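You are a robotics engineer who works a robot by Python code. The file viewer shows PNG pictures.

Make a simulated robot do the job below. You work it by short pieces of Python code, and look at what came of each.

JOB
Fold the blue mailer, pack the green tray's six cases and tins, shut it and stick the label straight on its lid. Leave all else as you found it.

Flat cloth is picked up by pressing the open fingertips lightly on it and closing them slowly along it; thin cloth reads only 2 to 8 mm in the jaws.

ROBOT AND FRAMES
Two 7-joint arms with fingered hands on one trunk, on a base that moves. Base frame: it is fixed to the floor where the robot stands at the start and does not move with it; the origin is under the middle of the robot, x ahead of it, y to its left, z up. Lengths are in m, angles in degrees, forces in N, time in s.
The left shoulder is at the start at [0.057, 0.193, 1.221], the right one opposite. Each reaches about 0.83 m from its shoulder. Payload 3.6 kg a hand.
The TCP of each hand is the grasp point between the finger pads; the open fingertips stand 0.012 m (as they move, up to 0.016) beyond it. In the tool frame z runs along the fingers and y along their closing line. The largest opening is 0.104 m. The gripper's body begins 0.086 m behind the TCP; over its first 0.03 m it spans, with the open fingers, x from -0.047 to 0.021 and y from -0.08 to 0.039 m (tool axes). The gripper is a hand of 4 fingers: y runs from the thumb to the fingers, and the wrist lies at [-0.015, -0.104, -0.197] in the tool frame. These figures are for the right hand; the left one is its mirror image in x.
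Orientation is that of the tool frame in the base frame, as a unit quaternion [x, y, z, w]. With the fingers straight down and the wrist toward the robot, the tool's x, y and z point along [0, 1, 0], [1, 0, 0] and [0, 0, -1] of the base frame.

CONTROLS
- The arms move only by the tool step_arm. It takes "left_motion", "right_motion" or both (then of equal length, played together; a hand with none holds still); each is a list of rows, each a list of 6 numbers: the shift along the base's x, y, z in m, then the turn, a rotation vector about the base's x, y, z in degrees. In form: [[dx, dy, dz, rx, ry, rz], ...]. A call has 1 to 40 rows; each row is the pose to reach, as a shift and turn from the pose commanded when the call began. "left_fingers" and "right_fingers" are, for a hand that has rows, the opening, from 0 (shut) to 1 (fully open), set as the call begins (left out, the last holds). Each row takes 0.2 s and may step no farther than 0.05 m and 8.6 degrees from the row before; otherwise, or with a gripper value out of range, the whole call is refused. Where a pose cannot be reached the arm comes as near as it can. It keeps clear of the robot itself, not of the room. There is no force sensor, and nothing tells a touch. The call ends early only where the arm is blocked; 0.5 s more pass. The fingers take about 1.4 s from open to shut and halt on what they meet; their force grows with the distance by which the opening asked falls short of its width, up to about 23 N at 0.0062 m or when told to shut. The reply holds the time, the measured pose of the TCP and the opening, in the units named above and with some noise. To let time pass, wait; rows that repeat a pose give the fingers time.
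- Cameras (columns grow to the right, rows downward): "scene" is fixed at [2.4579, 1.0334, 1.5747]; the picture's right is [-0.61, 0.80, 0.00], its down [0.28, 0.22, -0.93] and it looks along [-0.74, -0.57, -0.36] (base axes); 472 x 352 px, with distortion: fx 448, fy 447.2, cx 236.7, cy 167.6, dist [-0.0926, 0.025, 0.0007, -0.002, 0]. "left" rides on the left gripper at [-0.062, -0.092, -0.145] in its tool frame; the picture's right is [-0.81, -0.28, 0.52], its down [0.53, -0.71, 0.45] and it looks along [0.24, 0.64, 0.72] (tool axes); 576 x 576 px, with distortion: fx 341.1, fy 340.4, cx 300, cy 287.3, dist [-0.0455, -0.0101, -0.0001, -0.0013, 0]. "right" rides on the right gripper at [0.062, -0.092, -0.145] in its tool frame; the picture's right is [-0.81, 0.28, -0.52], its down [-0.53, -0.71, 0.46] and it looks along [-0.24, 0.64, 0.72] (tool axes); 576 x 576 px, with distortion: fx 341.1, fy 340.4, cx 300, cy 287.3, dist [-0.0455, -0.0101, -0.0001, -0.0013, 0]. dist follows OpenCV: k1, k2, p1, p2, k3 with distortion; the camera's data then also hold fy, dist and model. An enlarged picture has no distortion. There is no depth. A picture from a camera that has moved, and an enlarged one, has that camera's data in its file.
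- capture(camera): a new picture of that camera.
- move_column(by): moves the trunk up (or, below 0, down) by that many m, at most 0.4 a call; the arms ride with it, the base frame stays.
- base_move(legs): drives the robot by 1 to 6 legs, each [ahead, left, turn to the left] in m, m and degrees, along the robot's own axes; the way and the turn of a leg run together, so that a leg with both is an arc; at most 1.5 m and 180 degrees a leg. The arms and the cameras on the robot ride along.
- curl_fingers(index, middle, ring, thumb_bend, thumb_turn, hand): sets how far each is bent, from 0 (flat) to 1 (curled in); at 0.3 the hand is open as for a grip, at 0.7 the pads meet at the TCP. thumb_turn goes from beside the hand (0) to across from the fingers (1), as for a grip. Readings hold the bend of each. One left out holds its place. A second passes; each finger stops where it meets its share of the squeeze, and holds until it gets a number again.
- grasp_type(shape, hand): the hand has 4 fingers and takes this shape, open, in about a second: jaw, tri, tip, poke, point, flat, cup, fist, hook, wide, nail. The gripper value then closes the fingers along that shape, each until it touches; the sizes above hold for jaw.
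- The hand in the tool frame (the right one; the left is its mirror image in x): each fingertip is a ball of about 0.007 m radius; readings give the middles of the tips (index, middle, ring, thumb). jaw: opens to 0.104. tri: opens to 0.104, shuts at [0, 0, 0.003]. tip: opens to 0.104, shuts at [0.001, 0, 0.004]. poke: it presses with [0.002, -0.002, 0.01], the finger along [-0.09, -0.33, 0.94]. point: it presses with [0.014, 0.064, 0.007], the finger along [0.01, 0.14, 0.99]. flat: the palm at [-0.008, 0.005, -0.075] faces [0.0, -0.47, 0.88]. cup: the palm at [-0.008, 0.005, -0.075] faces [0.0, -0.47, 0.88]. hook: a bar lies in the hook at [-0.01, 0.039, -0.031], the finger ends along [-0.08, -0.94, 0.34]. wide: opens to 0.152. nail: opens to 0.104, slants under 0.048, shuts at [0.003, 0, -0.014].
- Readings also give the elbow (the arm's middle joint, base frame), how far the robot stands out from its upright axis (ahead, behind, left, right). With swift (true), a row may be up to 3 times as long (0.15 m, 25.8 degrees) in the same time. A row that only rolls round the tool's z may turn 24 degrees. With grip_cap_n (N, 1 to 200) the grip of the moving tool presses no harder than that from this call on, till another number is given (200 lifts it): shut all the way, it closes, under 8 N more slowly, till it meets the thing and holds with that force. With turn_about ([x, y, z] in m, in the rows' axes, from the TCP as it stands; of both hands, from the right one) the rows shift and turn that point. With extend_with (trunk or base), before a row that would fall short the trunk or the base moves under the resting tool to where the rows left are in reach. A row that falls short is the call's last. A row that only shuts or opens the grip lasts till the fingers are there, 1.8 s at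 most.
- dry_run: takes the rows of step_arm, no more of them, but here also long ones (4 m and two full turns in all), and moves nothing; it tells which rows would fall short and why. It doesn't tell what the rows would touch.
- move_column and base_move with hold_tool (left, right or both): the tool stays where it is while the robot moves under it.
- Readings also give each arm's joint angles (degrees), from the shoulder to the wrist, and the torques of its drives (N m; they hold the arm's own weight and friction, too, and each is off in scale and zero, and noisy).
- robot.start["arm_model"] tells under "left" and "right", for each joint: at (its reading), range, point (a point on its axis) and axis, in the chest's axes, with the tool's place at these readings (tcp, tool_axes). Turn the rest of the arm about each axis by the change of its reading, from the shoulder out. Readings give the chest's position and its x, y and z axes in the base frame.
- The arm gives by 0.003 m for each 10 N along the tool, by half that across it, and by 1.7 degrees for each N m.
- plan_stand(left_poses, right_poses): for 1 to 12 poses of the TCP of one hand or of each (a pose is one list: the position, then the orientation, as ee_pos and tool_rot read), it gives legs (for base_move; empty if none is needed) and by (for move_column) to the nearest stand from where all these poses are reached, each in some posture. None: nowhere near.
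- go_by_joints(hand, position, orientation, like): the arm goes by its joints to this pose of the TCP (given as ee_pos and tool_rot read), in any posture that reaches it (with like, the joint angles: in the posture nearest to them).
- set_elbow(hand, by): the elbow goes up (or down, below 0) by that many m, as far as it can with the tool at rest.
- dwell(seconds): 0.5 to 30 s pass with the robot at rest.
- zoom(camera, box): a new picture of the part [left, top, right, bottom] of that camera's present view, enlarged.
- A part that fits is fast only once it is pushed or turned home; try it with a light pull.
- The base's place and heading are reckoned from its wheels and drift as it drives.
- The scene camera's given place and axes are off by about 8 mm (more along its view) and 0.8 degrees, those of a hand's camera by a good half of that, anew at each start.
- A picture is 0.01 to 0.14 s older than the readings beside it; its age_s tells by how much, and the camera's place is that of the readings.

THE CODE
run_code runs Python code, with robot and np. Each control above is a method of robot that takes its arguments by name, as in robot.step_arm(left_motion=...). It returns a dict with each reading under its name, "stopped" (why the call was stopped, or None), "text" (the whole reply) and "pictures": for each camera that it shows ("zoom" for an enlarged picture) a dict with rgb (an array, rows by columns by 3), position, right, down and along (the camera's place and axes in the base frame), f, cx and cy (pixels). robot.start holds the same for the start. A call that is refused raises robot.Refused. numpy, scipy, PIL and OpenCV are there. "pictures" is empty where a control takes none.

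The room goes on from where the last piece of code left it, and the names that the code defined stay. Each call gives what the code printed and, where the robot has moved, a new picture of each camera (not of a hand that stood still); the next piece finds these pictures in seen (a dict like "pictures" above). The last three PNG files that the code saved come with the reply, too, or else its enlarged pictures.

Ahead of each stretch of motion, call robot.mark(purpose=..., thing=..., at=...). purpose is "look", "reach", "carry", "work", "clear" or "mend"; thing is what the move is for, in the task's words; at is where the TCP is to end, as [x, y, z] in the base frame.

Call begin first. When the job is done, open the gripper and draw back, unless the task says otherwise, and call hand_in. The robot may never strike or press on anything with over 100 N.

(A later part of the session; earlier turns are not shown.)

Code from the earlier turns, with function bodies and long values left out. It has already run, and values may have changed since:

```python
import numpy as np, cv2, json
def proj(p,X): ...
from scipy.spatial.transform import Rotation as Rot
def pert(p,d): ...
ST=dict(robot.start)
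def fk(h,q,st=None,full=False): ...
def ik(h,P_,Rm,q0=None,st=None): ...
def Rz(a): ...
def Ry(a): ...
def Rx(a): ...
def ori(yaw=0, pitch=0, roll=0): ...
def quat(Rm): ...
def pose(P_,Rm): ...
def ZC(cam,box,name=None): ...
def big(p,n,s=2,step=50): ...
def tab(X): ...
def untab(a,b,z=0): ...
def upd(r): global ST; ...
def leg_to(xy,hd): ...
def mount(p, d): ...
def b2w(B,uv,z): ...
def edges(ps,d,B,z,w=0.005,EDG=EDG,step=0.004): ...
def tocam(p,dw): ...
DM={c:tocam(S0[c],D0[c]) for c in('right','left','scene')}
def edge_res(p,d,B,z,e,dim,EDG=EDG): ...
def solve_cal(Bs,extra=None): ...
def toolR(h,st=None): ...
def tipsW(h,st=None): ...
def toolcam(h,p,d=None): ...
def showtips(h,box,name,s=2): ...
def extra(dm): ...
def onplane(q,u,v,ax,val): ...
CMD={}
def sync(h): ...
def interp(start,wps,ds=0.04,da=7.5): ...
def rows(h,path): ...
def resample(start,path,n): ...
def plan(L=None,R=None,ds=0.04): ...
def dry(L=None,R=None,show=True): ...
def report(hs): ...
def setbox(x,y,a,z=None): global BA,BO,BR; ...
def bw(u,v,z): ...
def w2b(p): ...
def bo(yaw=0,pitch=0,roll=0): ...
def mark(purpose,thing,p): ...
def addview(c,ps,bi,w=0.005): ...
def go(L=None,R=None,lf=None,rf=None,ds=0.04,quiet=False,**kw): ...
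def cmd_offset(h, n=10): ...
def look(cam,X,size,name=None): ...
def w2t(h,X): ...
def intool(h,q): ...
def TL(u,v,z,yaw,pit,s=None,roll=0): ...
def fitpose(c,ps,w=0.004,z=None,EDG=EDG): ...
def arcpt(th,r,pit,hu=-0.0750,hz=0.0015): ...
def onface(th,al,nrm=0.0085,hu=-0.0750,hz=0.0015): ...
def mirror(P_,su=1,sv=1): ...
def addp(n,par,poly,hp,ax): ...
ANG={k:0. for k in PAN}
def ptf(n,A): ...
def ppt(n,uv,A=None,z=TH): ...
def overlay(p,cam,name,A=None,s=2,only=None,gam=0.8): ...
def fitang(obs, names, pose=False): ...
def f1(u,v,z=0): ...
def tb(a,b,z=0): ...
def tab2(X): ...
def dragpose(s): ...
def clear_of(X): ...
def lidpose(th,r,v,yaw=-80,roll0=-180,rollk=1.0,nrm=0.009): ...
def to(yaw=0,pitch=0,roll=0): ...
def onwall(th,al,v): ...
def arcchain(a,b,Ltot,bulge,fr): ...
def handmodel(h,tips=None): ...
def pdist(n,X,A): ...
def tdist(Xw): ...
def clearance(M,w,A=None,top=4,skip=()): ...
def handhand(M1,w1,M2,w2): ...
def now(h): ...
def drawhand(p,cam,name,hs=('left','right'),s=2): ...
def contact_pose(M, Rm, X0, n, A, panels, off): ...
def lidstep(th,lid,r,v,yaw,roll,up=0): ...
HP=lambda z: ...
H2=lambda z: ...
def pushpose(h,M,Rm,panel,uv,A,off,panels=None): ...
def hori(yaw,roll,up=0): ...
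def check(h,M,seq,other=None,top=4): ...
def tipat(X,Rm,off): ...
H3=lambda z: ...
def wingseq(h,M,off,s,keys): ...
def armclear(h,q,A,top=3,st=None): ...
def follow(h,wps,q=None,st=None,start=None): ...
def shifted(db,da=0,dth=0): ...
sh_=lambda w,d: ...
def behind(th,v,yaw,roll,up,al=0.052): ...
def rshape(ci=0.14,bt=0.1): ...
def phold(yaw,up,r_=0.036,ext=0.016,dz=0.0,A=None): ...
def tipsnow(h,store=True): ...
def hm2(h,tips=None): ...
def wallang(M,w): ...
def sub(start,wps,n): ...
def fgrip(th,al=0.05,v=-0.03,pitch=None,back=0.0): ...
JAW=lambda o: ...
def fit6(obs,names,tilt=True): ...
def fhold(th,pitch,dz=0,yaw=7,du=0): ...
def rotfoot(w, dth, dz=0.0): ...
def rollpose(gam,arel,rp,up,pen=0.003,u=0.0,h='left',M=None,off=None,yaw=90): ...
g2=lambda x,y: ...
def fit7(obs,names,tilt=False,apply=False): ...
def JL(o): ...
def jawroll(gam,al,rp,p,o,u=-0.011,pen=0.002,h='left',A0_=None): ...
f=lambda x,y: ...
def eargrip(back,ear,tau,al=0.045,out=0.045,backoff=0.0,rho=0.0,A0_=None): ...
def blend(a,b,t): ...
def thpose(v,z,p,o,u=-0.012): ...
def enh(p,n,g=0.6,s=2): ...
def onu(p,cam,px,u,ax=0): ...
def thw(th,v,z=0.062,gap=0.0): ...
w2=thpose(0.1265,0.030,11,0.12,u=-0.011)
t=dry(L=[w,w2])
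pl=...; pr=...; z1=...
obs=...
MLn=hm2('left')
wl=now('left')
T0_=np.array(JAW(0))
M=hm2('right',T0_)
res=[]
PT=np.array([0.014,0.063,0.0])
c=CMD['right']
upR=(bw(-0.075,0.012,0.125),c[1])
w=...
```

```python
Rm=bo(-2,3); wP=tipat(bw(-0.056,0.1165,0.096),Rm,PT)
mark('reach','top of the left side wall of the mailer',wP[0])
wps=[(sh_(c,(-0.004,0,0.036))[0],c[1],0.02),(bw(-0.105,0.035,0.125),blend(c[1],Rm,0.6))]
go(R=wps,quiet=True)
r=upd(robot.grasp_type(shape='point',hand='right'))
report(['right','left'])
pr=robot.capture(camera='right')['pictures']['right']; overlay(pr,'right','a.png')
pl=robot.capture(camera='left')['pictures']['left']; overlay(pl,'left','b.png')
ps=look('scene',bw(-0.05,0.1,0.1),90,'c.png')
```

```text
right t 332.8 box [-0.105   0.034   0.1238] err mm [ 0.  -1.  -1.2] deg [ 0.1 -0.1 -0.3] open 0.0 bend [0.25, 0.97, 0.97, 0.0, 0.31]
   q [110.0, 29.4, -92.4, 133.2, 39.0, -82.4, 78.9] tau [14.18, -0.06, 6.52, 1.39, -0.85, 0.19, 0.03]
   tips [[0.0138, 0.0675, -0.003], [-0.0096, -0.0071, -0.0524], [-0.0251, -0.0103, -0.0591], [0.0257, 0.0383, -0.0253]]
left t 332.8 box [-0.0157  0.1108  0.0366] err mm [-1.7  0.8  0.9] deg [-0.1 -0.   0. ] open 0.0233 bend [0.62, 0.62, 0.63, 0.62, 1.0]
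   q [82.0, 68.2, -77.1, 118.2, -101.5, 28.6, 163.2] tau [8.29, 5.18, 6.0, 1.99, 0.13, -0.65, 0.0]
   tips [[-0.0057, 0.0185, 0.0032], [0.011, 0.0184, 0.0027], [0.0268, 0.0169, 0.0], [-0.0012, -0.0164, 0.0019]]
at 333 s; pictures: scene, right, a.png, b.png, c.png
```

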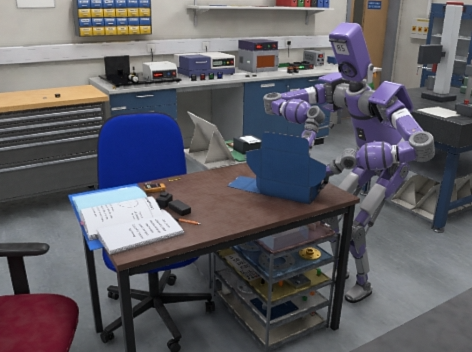

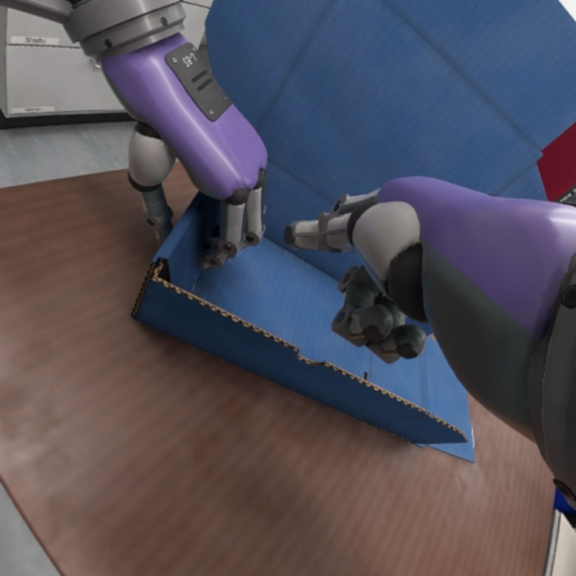

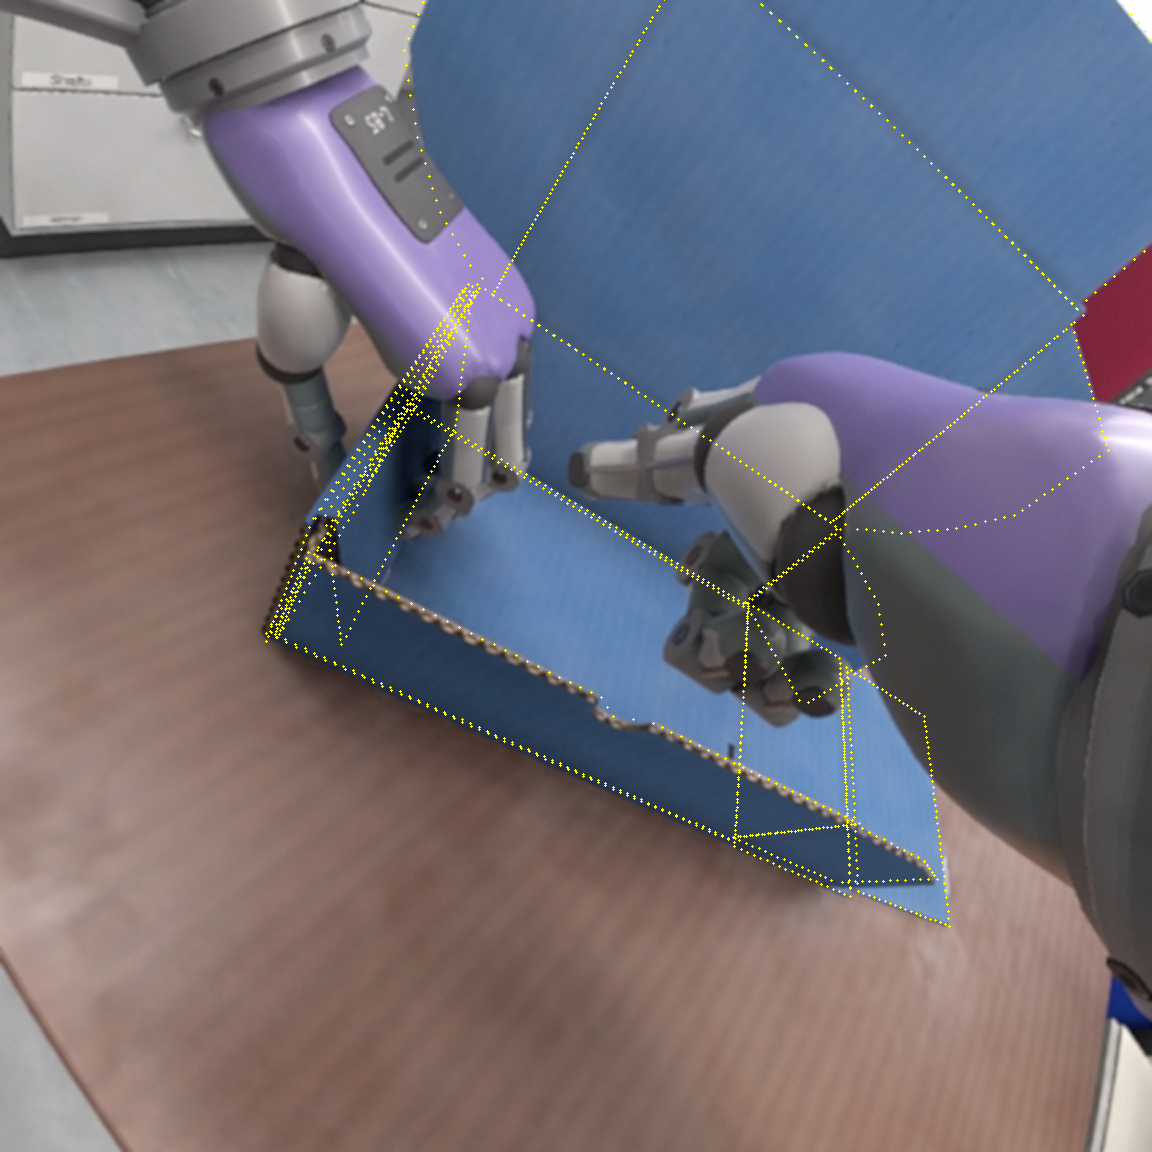

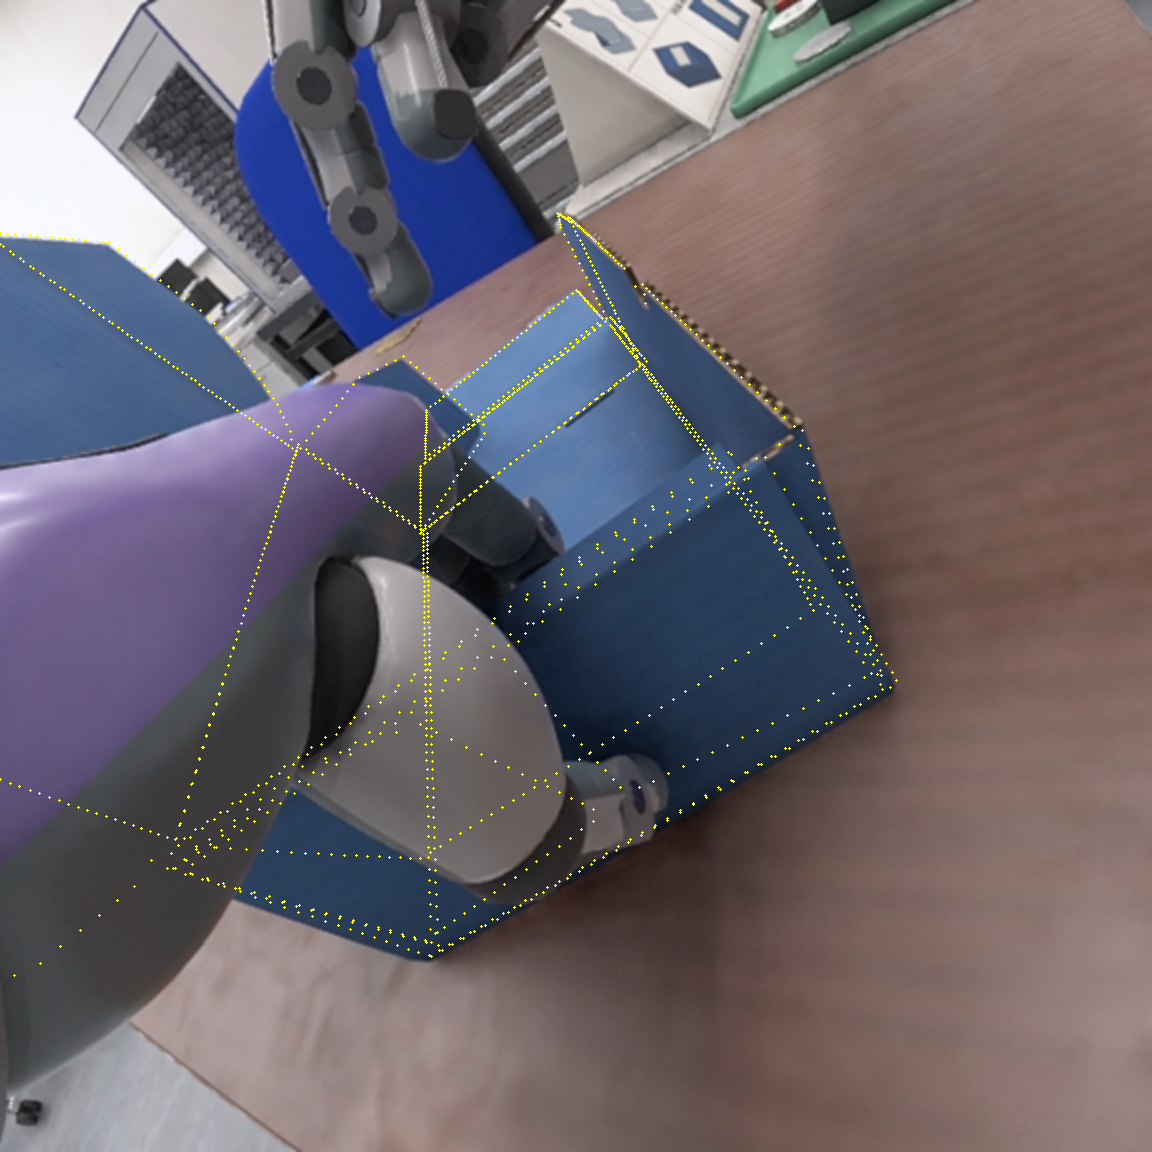

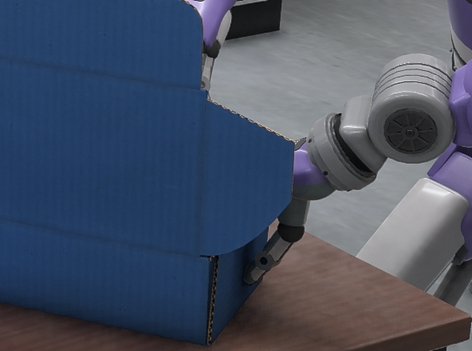

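```python
PT=np.array([0.014,0.065,-0.0015]); Rm=bo(-2,-16)
wH=tipat(bw(-0.057,0.1165,0.102),Rm,PT); wA=tipat(bw(-0.060,0.085,0.118),blend(CMD['right'][1],Rm,0.75),PT)
M=hm2('right'); print(handhand(M,wH,MLn,wl),handhand(M,wA,MLn,wl),clearance(M,wH))
t=dry(R=[wA,wH])
if t.startswith('every'):
    go(R=[wA,wH],ds=0.025)
    print(np.round(w2b(tipsW('right')),4).tolist())
    pr=look('right',bw(-0.057,0.1165,0.09),110,None); enh(pr,'a.png')
    pl=look('left',bw(-0.057,0.1165,0.09),170,None); enh(pl,'b.png')
    for p,cam in((pr,'right'),(pl,'left')): print(np.round(proj(mount(p,DM[cam]),np.array([tipsW('right')[0],bw(-0.0735,0.1155,0.089),bw(-0.057,0.1155,0.089)]))*2+1))
```

```text
(1, 'index6', 'palm') (15, 'index7', 'palm') [(7.4, 'stL', 'indexT'), (8.4, 'iwL', 'indexT'), (12.2, 'owL', 'indexT'), (13.2, 'efL', 'indexT')]
every row is in reach
right t 334.0 box [-0.1208  0.1048  0.1172] err mm [-0.5  0.1 -1.3] deg [-0.6 -0.1  0.2] open 0.0 bend [0.28, 1.0, 1.0, 0.98, 0.87]
   q [112.4, 13.7, -90.0, 121.4, 60.5, -88.1, 76.1] tau [14.03, 0.04, 6.86, 1.2, -0.6, 0.19, 0.04]
   tips [[0.0134, 0.0626, 0.0007], [-0.0099, -0.0079, -0.0586], [-0.0255, -0.0104, -0.062], [0.0179, 0.0297, -0.0274]]
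[[-0.0604, 0.1161, 0.0993], [-0.1127, 0.0952, 0.1758], [-0.1146, 0.0797, 0.1799], [-0.0842, 0.1217, 0.1353]]
[[632. 575.]
 [488. 796.]
 [589. 593.]]
[[535. 422.]
 [839. 403.]
 [582. 588.]]
at 334 s; pictures: scene, right, a.png, b.png
```

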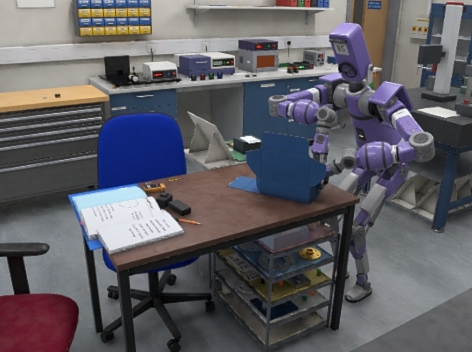

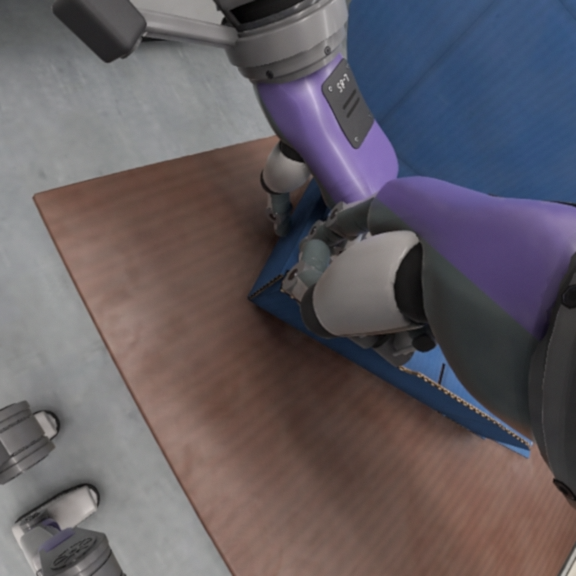

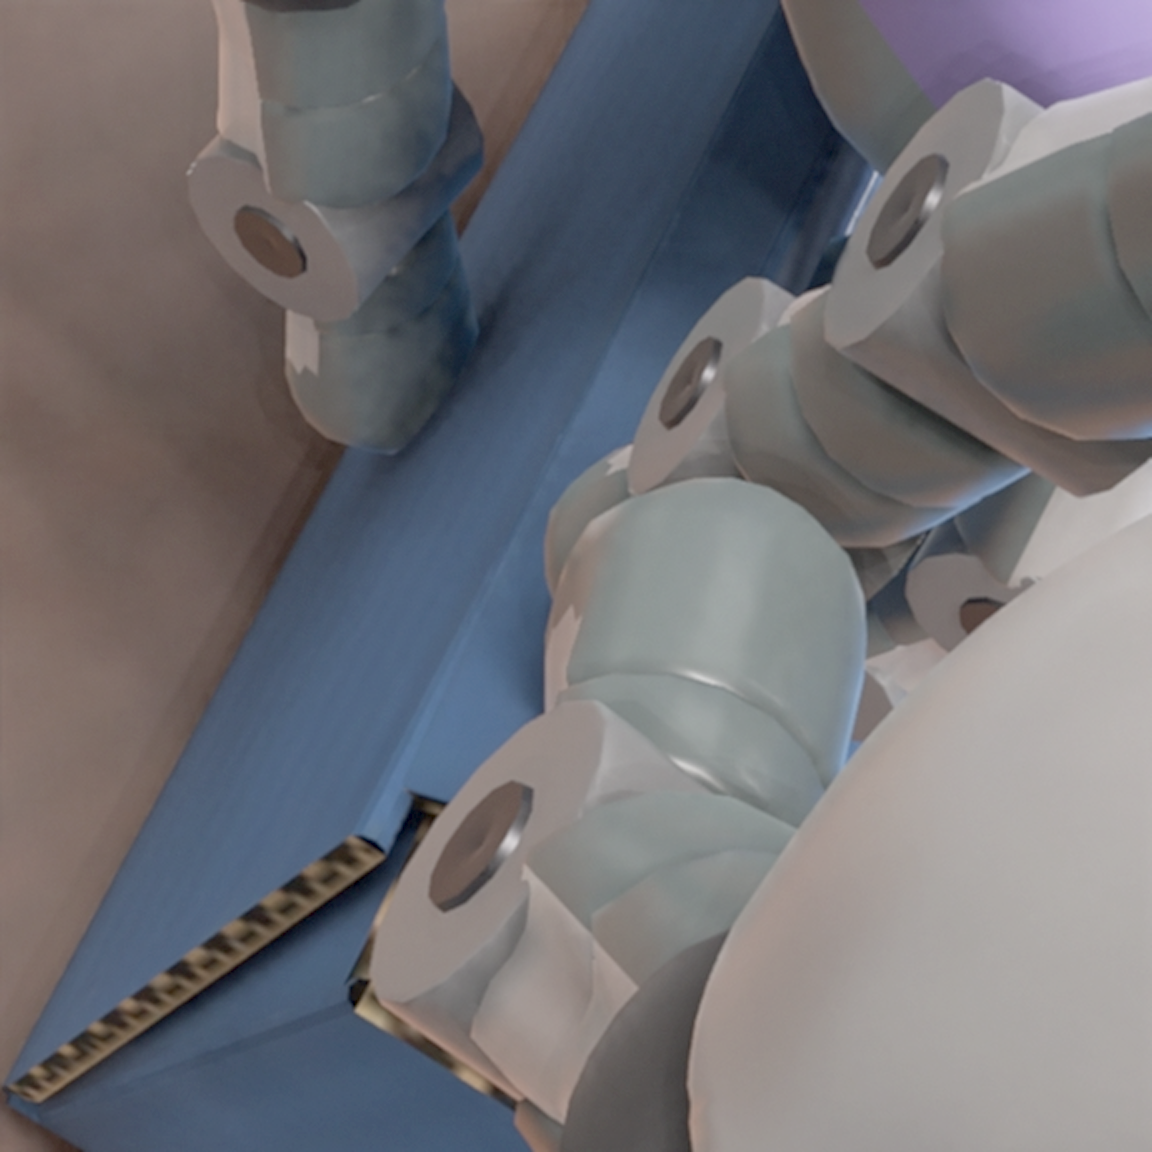

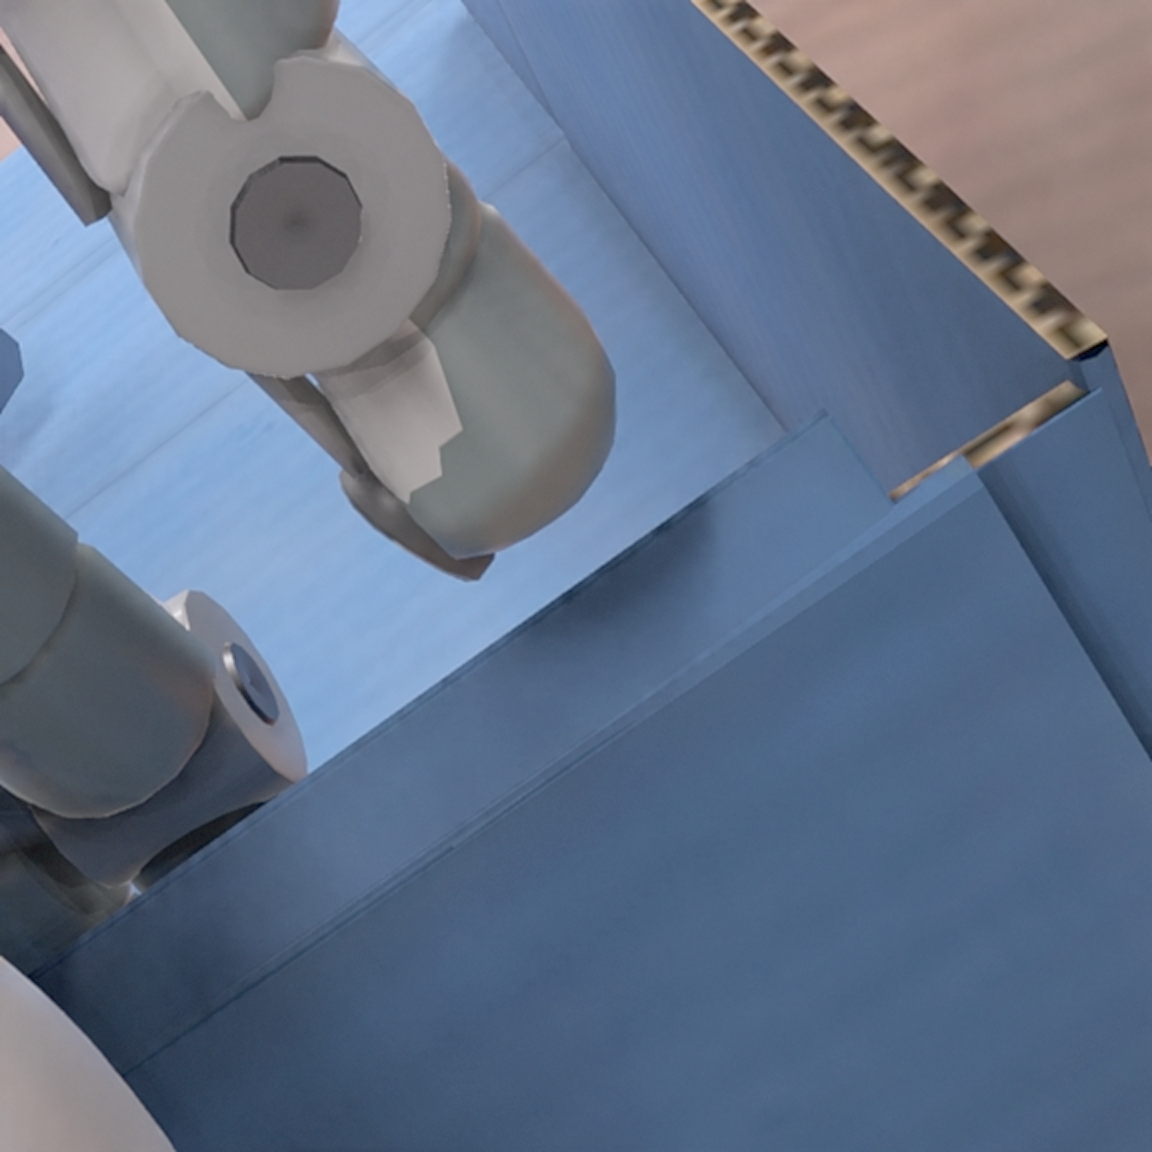

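```python
w=sh_(CMD['right'],(0.002,0.001,-0.0125))
mark('work','top of the left side wall of the mailer',w[0])
r=go(R=[w],ds=0.0025); print([l for l in r['text'].split('\n') if 'click' in l.lower()])
print(np.round(w2b(tipsW('right')),4).tolist())
print(np.round(w2b(tipsW('left')),4).tolist(),ST['left_opening'],ST['left_bend'])
pr=look('right',bw(-0.057,0.1165,0.09),160,None); enh(pr,'a.png')
pl=look('left',bw(-0.057,0.1165,0.09),170,None); enh(pl,'b.png')
```

```text
right t 335.7 box [-0.1176  0.1072  0.1084] err mm [0.7 1.5 2.4] deg [ 0.1 -0.9 -0. ] open 0.0956 bend [0.3, 1.0, 1.0, 0.98, 0.87]
   q [111.3, 13.5, -90.7, 121.1, 58.5, -87.2, 76.4] tau [11.47, -0.5, 4.36, 0.86, -0.12, 0.36, -0.01]
   tips [[0.013, 0.0611, 0.0003], [-0.0099, -0.0079, -0.0586], [-0.0255, -0.0104, -0.062], [0.0179, 0.0297, -0.0274]]
[]
[[-0.0583, 0.1182, 0.0922], [-0.1104, 0.097, 0.167], [-0.1124, 0.0814, 0.1709], [-0.0812, 0.1238, 0.1272]]
[[-0.0215, 0.0931, 0.0371], [-0.0056, 0.092, 0.0375], [0.0107, 0.0928, 0.0405], [-0.015, 0.1267, 0.0321]] 0.0233 [0.62, 0.62, 0.63, 0.62, 1.0]
at 336 s; pictures: scene, right, a.png, b.png
```

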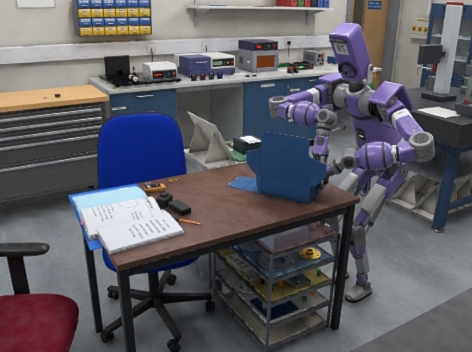

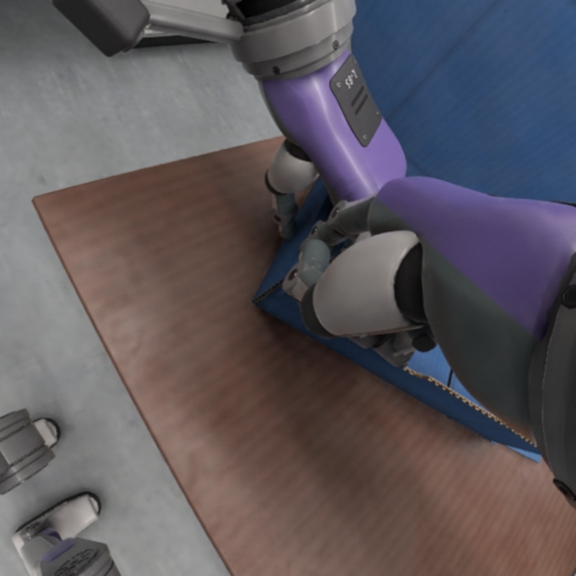

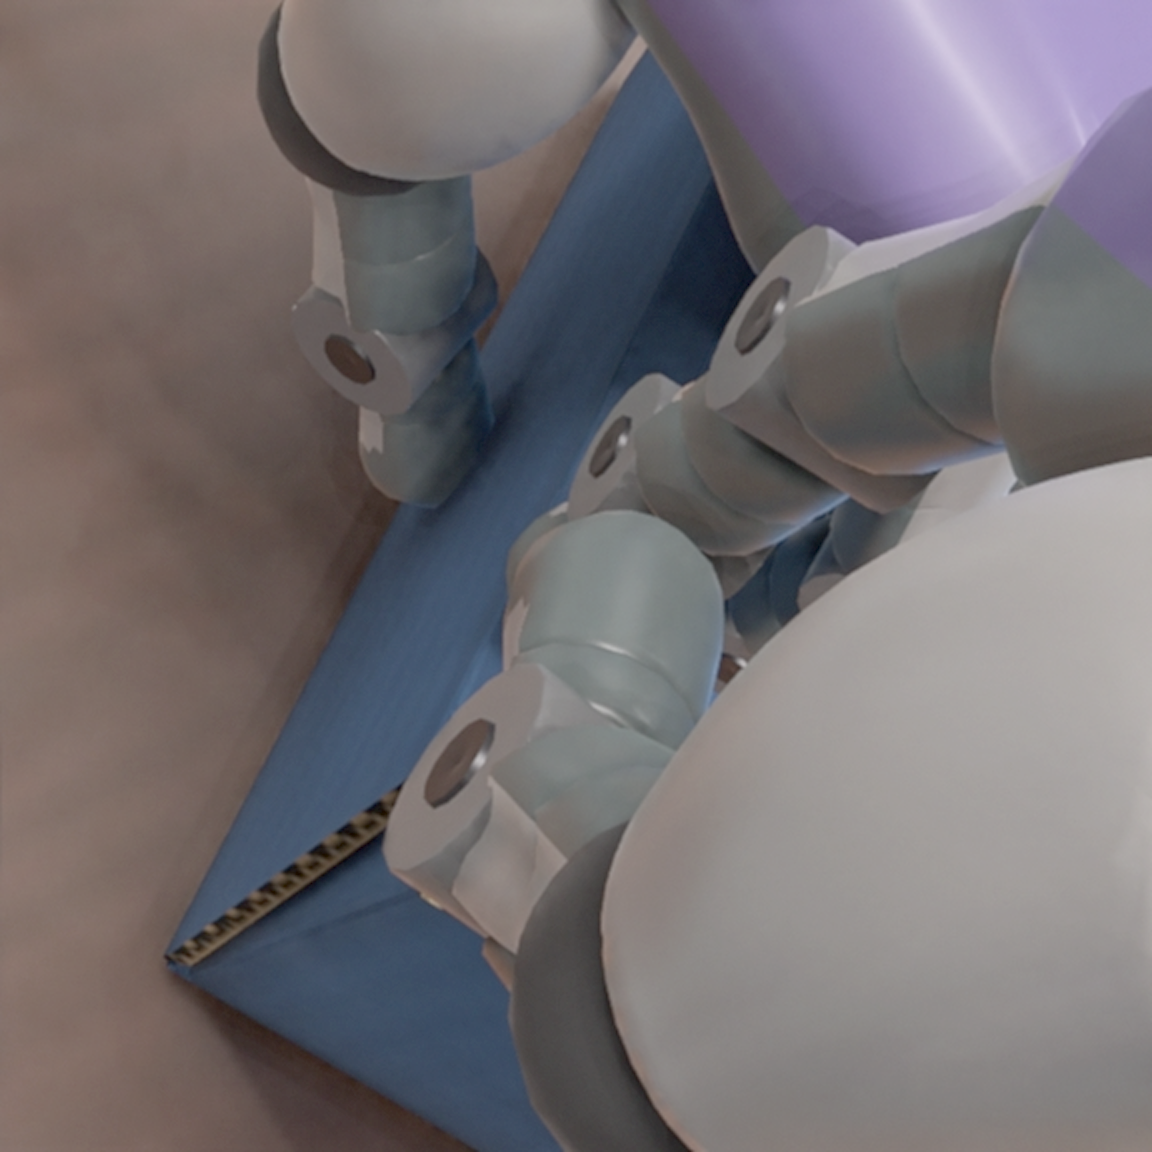

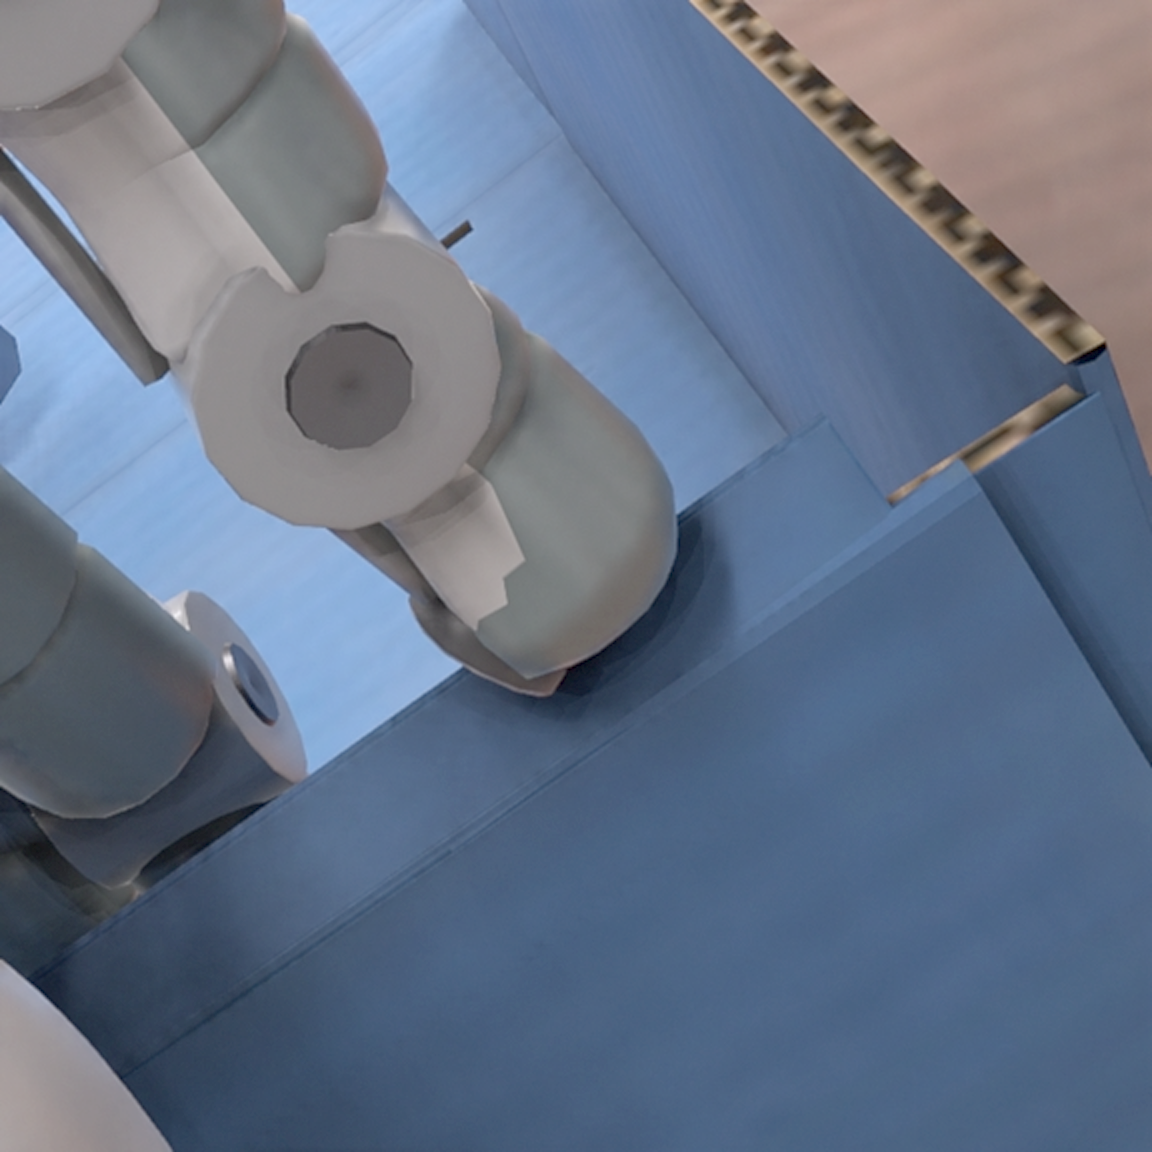

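```python
w=sh_(CMD['right'],(0.001,-0.0015,-0.006)); wl_=sh_(CMD['left'],(0,0.001,-0.003))
r=go(R=[w],L=[wl_],lf=0.0,ds=0.002); print([l for l in r['text'].split('\n') if 'click' in l.lower()])
print(np.round(w2b(tipsW('right')),4).tolist())
print(np.round(w2b(tipsW('left')),4).tolist(),ST['left_opening'],ST['left_bend'])
pr=look('right',bw(-0.057,0.1165,0.09),160,None); enh(pr,'a.png')
pl=look('left',bw(-0.057,0.1165,0.09),170,None); enh(pl,'b.png')
```

```text
left t 337.0 box [-0.0156  0.111   0.036 ] err mm [-1.6  0.   3.3] deg [-0.2 -0.1  0.1] open 0.0234 bend [0.62, 0.62, 0.63, 0.62, 1.0]
   q [81.9, 68.2, -76.9, 117.9, -101.2, 28.5, 162.8] tau [7.37, 4.38, 5.16, 1.2, -0.03, -0.41, -0.07]
   tips [[-0.0049, 0.018, 0.003], [0.011, 0.0184, 0.0027], [0.0273, 0.0174, -0.0006], [-0.0003, -0.0153, 0.0025]]
right t 337.0 box [-0.1183  0.105   0.1086] err mm [-1.   0.8  8.6] deg [ 0.4 -2.4  0.1] open 0.0956 bend [0.31, 1.0, 1.0, 0.98, 0.87]
   q [110.8, 14.6, -91.0, 122.0, 56.6, -86.3, 76.4] tau [8.16, 0.38, 0.56, -1.09, 0.29, -0.03, -0.06]
   tips [[0.0145, 0.0596, 0.0017], [-0.0099, -0.0079, -0.0586], [-0.0255, -0.0104, -0.062], [0.0179, 0.0297, -0.0274]]
[]
[[-0.0603, 0.1177, 0.0931], [-0.1126, 0.0944, 0.1673], [-0.1147, 0.0789, 0.1711], [-0.0824, 0.1216, 0.1284]]
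[[-0.0214, 0.093, 0.0365], [-0.0055, 0.092, 0.0369], [0.0109, 0.0928, 0.04], [-0.0152, 0.1256, 0.0306]] 0.0234 [0.62, 0.62, 0.63, 0.62, 1.0]
at 337 s; pictures: scene, a.png, b.png
```

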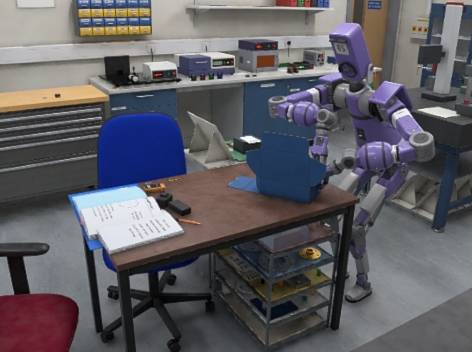

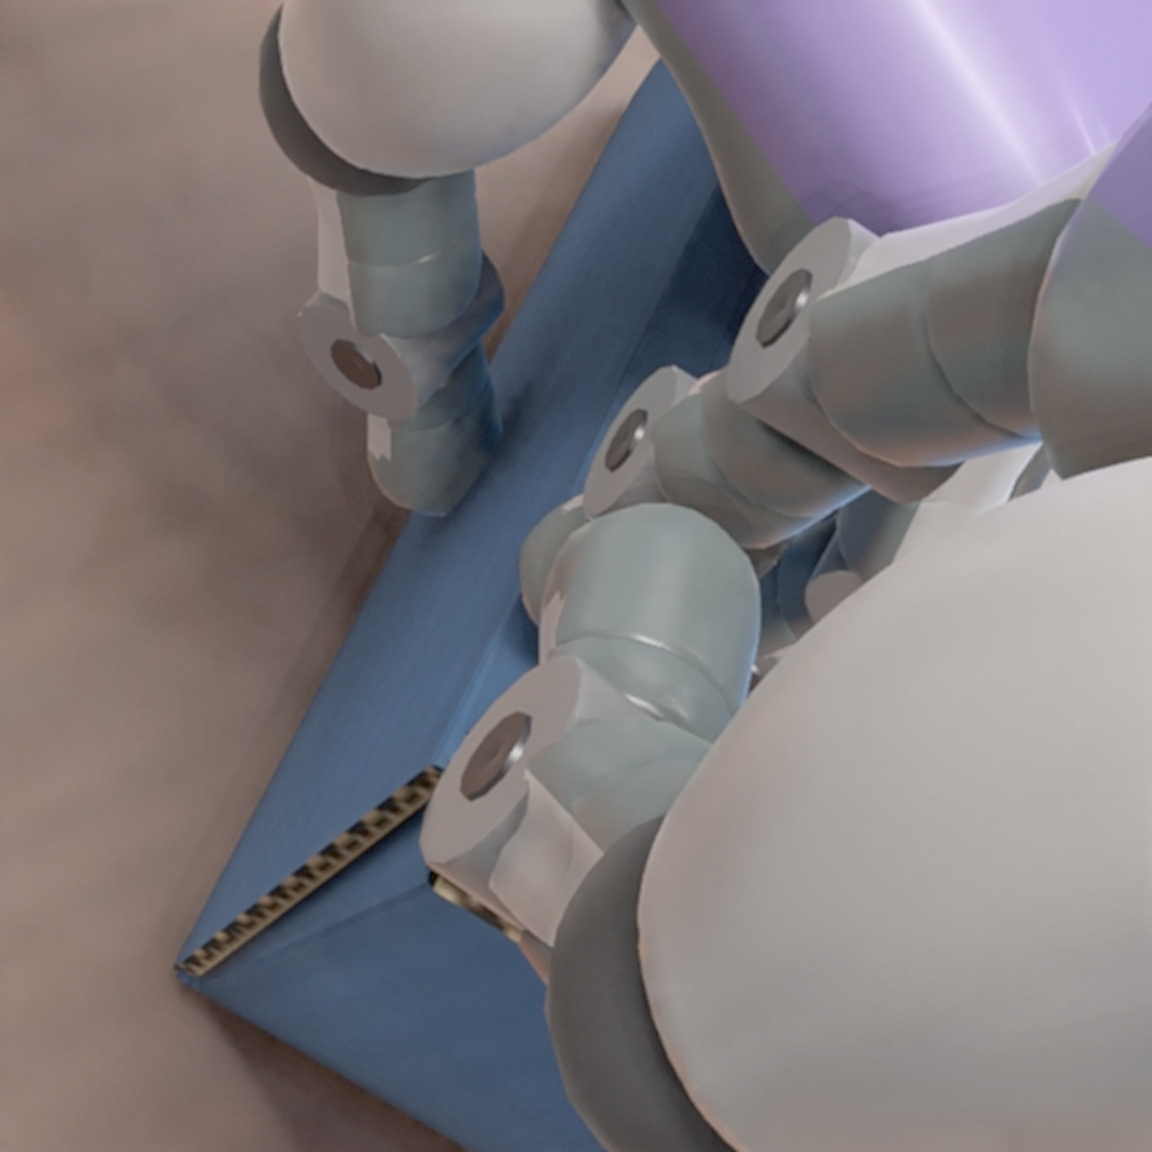

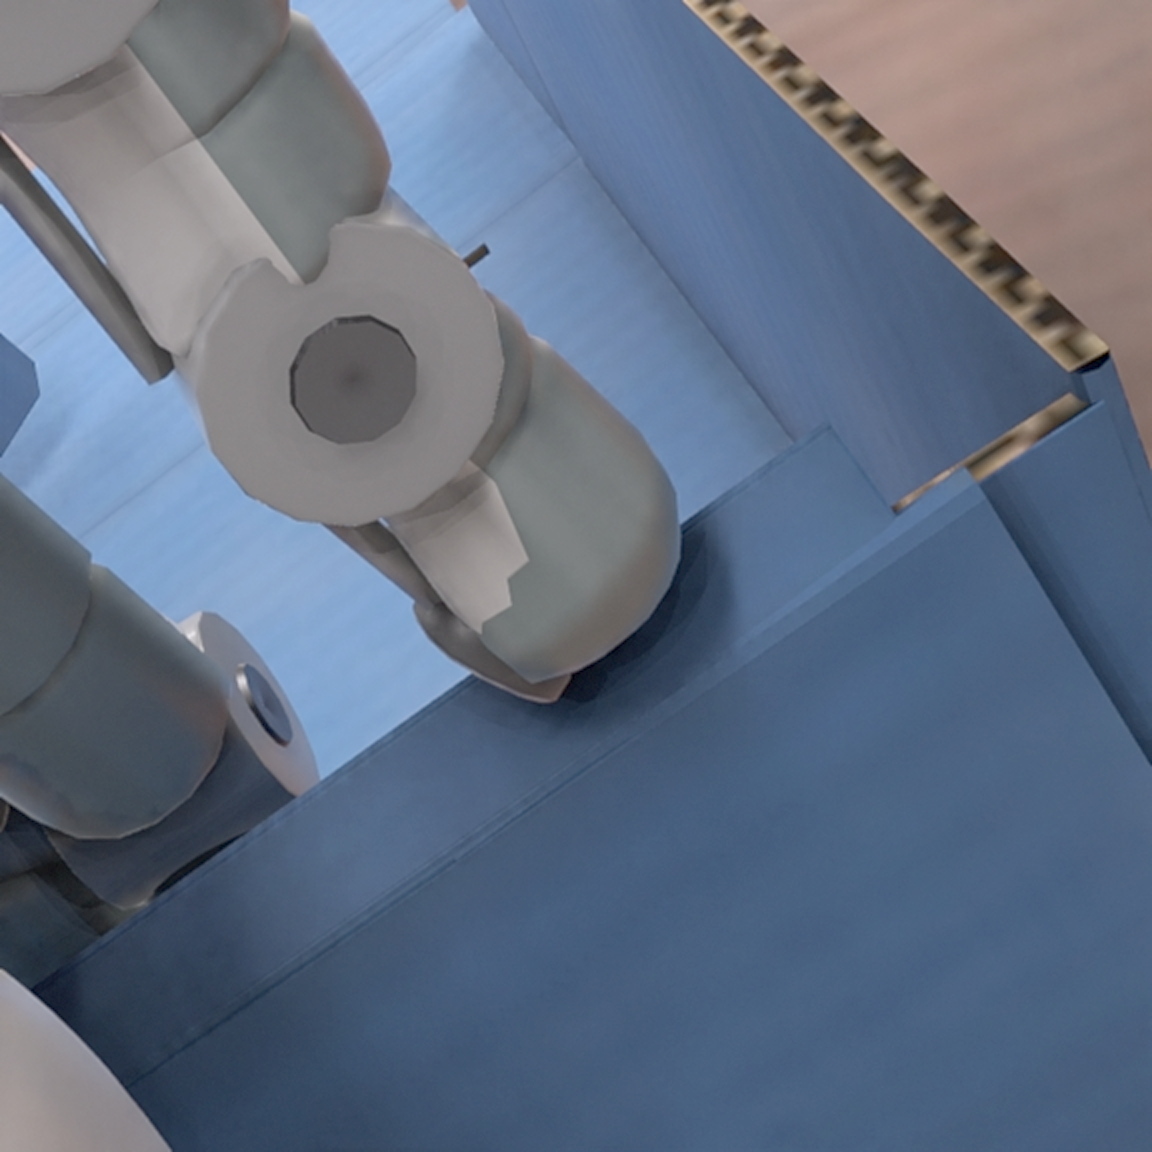

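```python
c=CMD['right']
hov=(bw(-0.03,-0.12,0.15),bo(-14,10))
wps=[sh_(c,(-0.006,-0.003,0.022))+(0.012,),(bw(-0.105,0.04,0.15),blend(c[1],hov[1],0.25)),(bw(-0.06,-0.06,0.155),blend(c[1],hov[1],0.7)),hov]
M=hm2('right')
for p in interp(c,wps,0.04): print(np.round(w2b(p[0]),3),clearance(M,p,ANG,2),handhand(M,p,MLn,wl))
t=dry(R=wps)
if t.startswith('every'):
    mark('reach','front wall and back-right ear of the mailer',bw(-0.022,-0.125,0.07))
    go(R=wps,L=[sh_(CMD['left'],(0,0,0.003))],quiet=True)
    r=upd(robot.grasp_type(shape='wide',hand='right'))
    report(['right','left'])
    pr=robot.capture(camera='right')['pictures']['right']; overlay(pr,'right','a.png')
    pl=robot.capture(camera='left')['pictures']['left']; overlay(pl,'left','b.png')
    ps=look('scene',bw(0,-0.1,0.1),110,'c.png')
```

```text
[-0.12   0.103  0.111] [(-2.4, 'stL', 'indexT'), (-1.4, 'iwL', 'indexT')] (5, 'index5', 'palm')
[-0.123  0.101  0.122] [(8.7, 'stL', 'indexT'), (9.3, 'iwL', 'indexT')] (10, 'index6', 'palm')
[-0.114  0.071  0.136] [(39.3, 'iwL', 'indexT'), (40.4, 'stL', 'indexT')] (16, 'index7', 'palm')
[-0.105  0.04   0.15 ] [(61.3, 'front', 'indexT'), (74.9, 'iwL', 'indexT')] (38, 'indexT', 'index1')
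[-0.09   0.007  0.152] [(75.8, 'front', 'indexT'), (107.3, 'lid', 'index6')] (65, 'indexT', 'index2')
[-0.075 -0.027  0.153] [(89.7, 'front', 'thumb5'), (94.1, 'lid', 'index6')] (95, 'indexT', 'middle2')
[-0.06  -0.06   0.155] [(80.9, 'lid', 'index7'), (93.7, 'dfR', 'index6')] (129, 'indexT', 'middle2')
[-0.045 -0.09   0.152] [(67.1, 'lid', 'index7'), (69.2, 'dfR', 'index7')] (156, 'thumb6', 'middle2')
[-0.03 -0.12  0.15] [(53.6, 'dfR', 'index7'), (55.1, 'lid', 'index7')] (181, 'thumb5', 'middle2')
every row is in reach
right t 340.4 box [-0.0318 -0.1239  0.1508] err mm [-1.8 -3.9  0.8] deg [-0.3 -0.2 -0. ] open 0.1271 bend [0.14, 0.18, 0.2, 0.0, 0.83]
   q [110.3, 43.8, -86.4, 117.0, 39.6, -64.3, 63.6] tau [15.9, 0.49, 7.56, 1.15, -0.8, 0.47, 0.03]
   tips [[0.0075, 0.082, -0.0141], [-0.0105, 0.08, -0.0106], [-0.0279, 0.0739, -0.011], [0.0014, -0.0819, -0.0131]]
left t 340.4 box [-0.0128  0.1104  0.0356] err mm [ 1.2 -0.6 -0.1] deg [-0.1 -0.   0. ] open 0.023 bend [0.63, 0.62, 0.63, 0.62, 1.0]
   q [81.9, 68.3, -76.8, 118.0, -100.8, 28.8, 162.5] tau [8.44, 5.47, 6.52, 2.29, 0.13, -0.83, 0.04]
   tips [[-0.0048, 0.0184, 0.0039], [0.011, 0.0184, 0.0027], [0.027, 0.0172, -0.0006], [-0.0003, -0.0153, 0.0025]]
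at 341 s; pictures: scene, right, a.png, b.png, c.png
```

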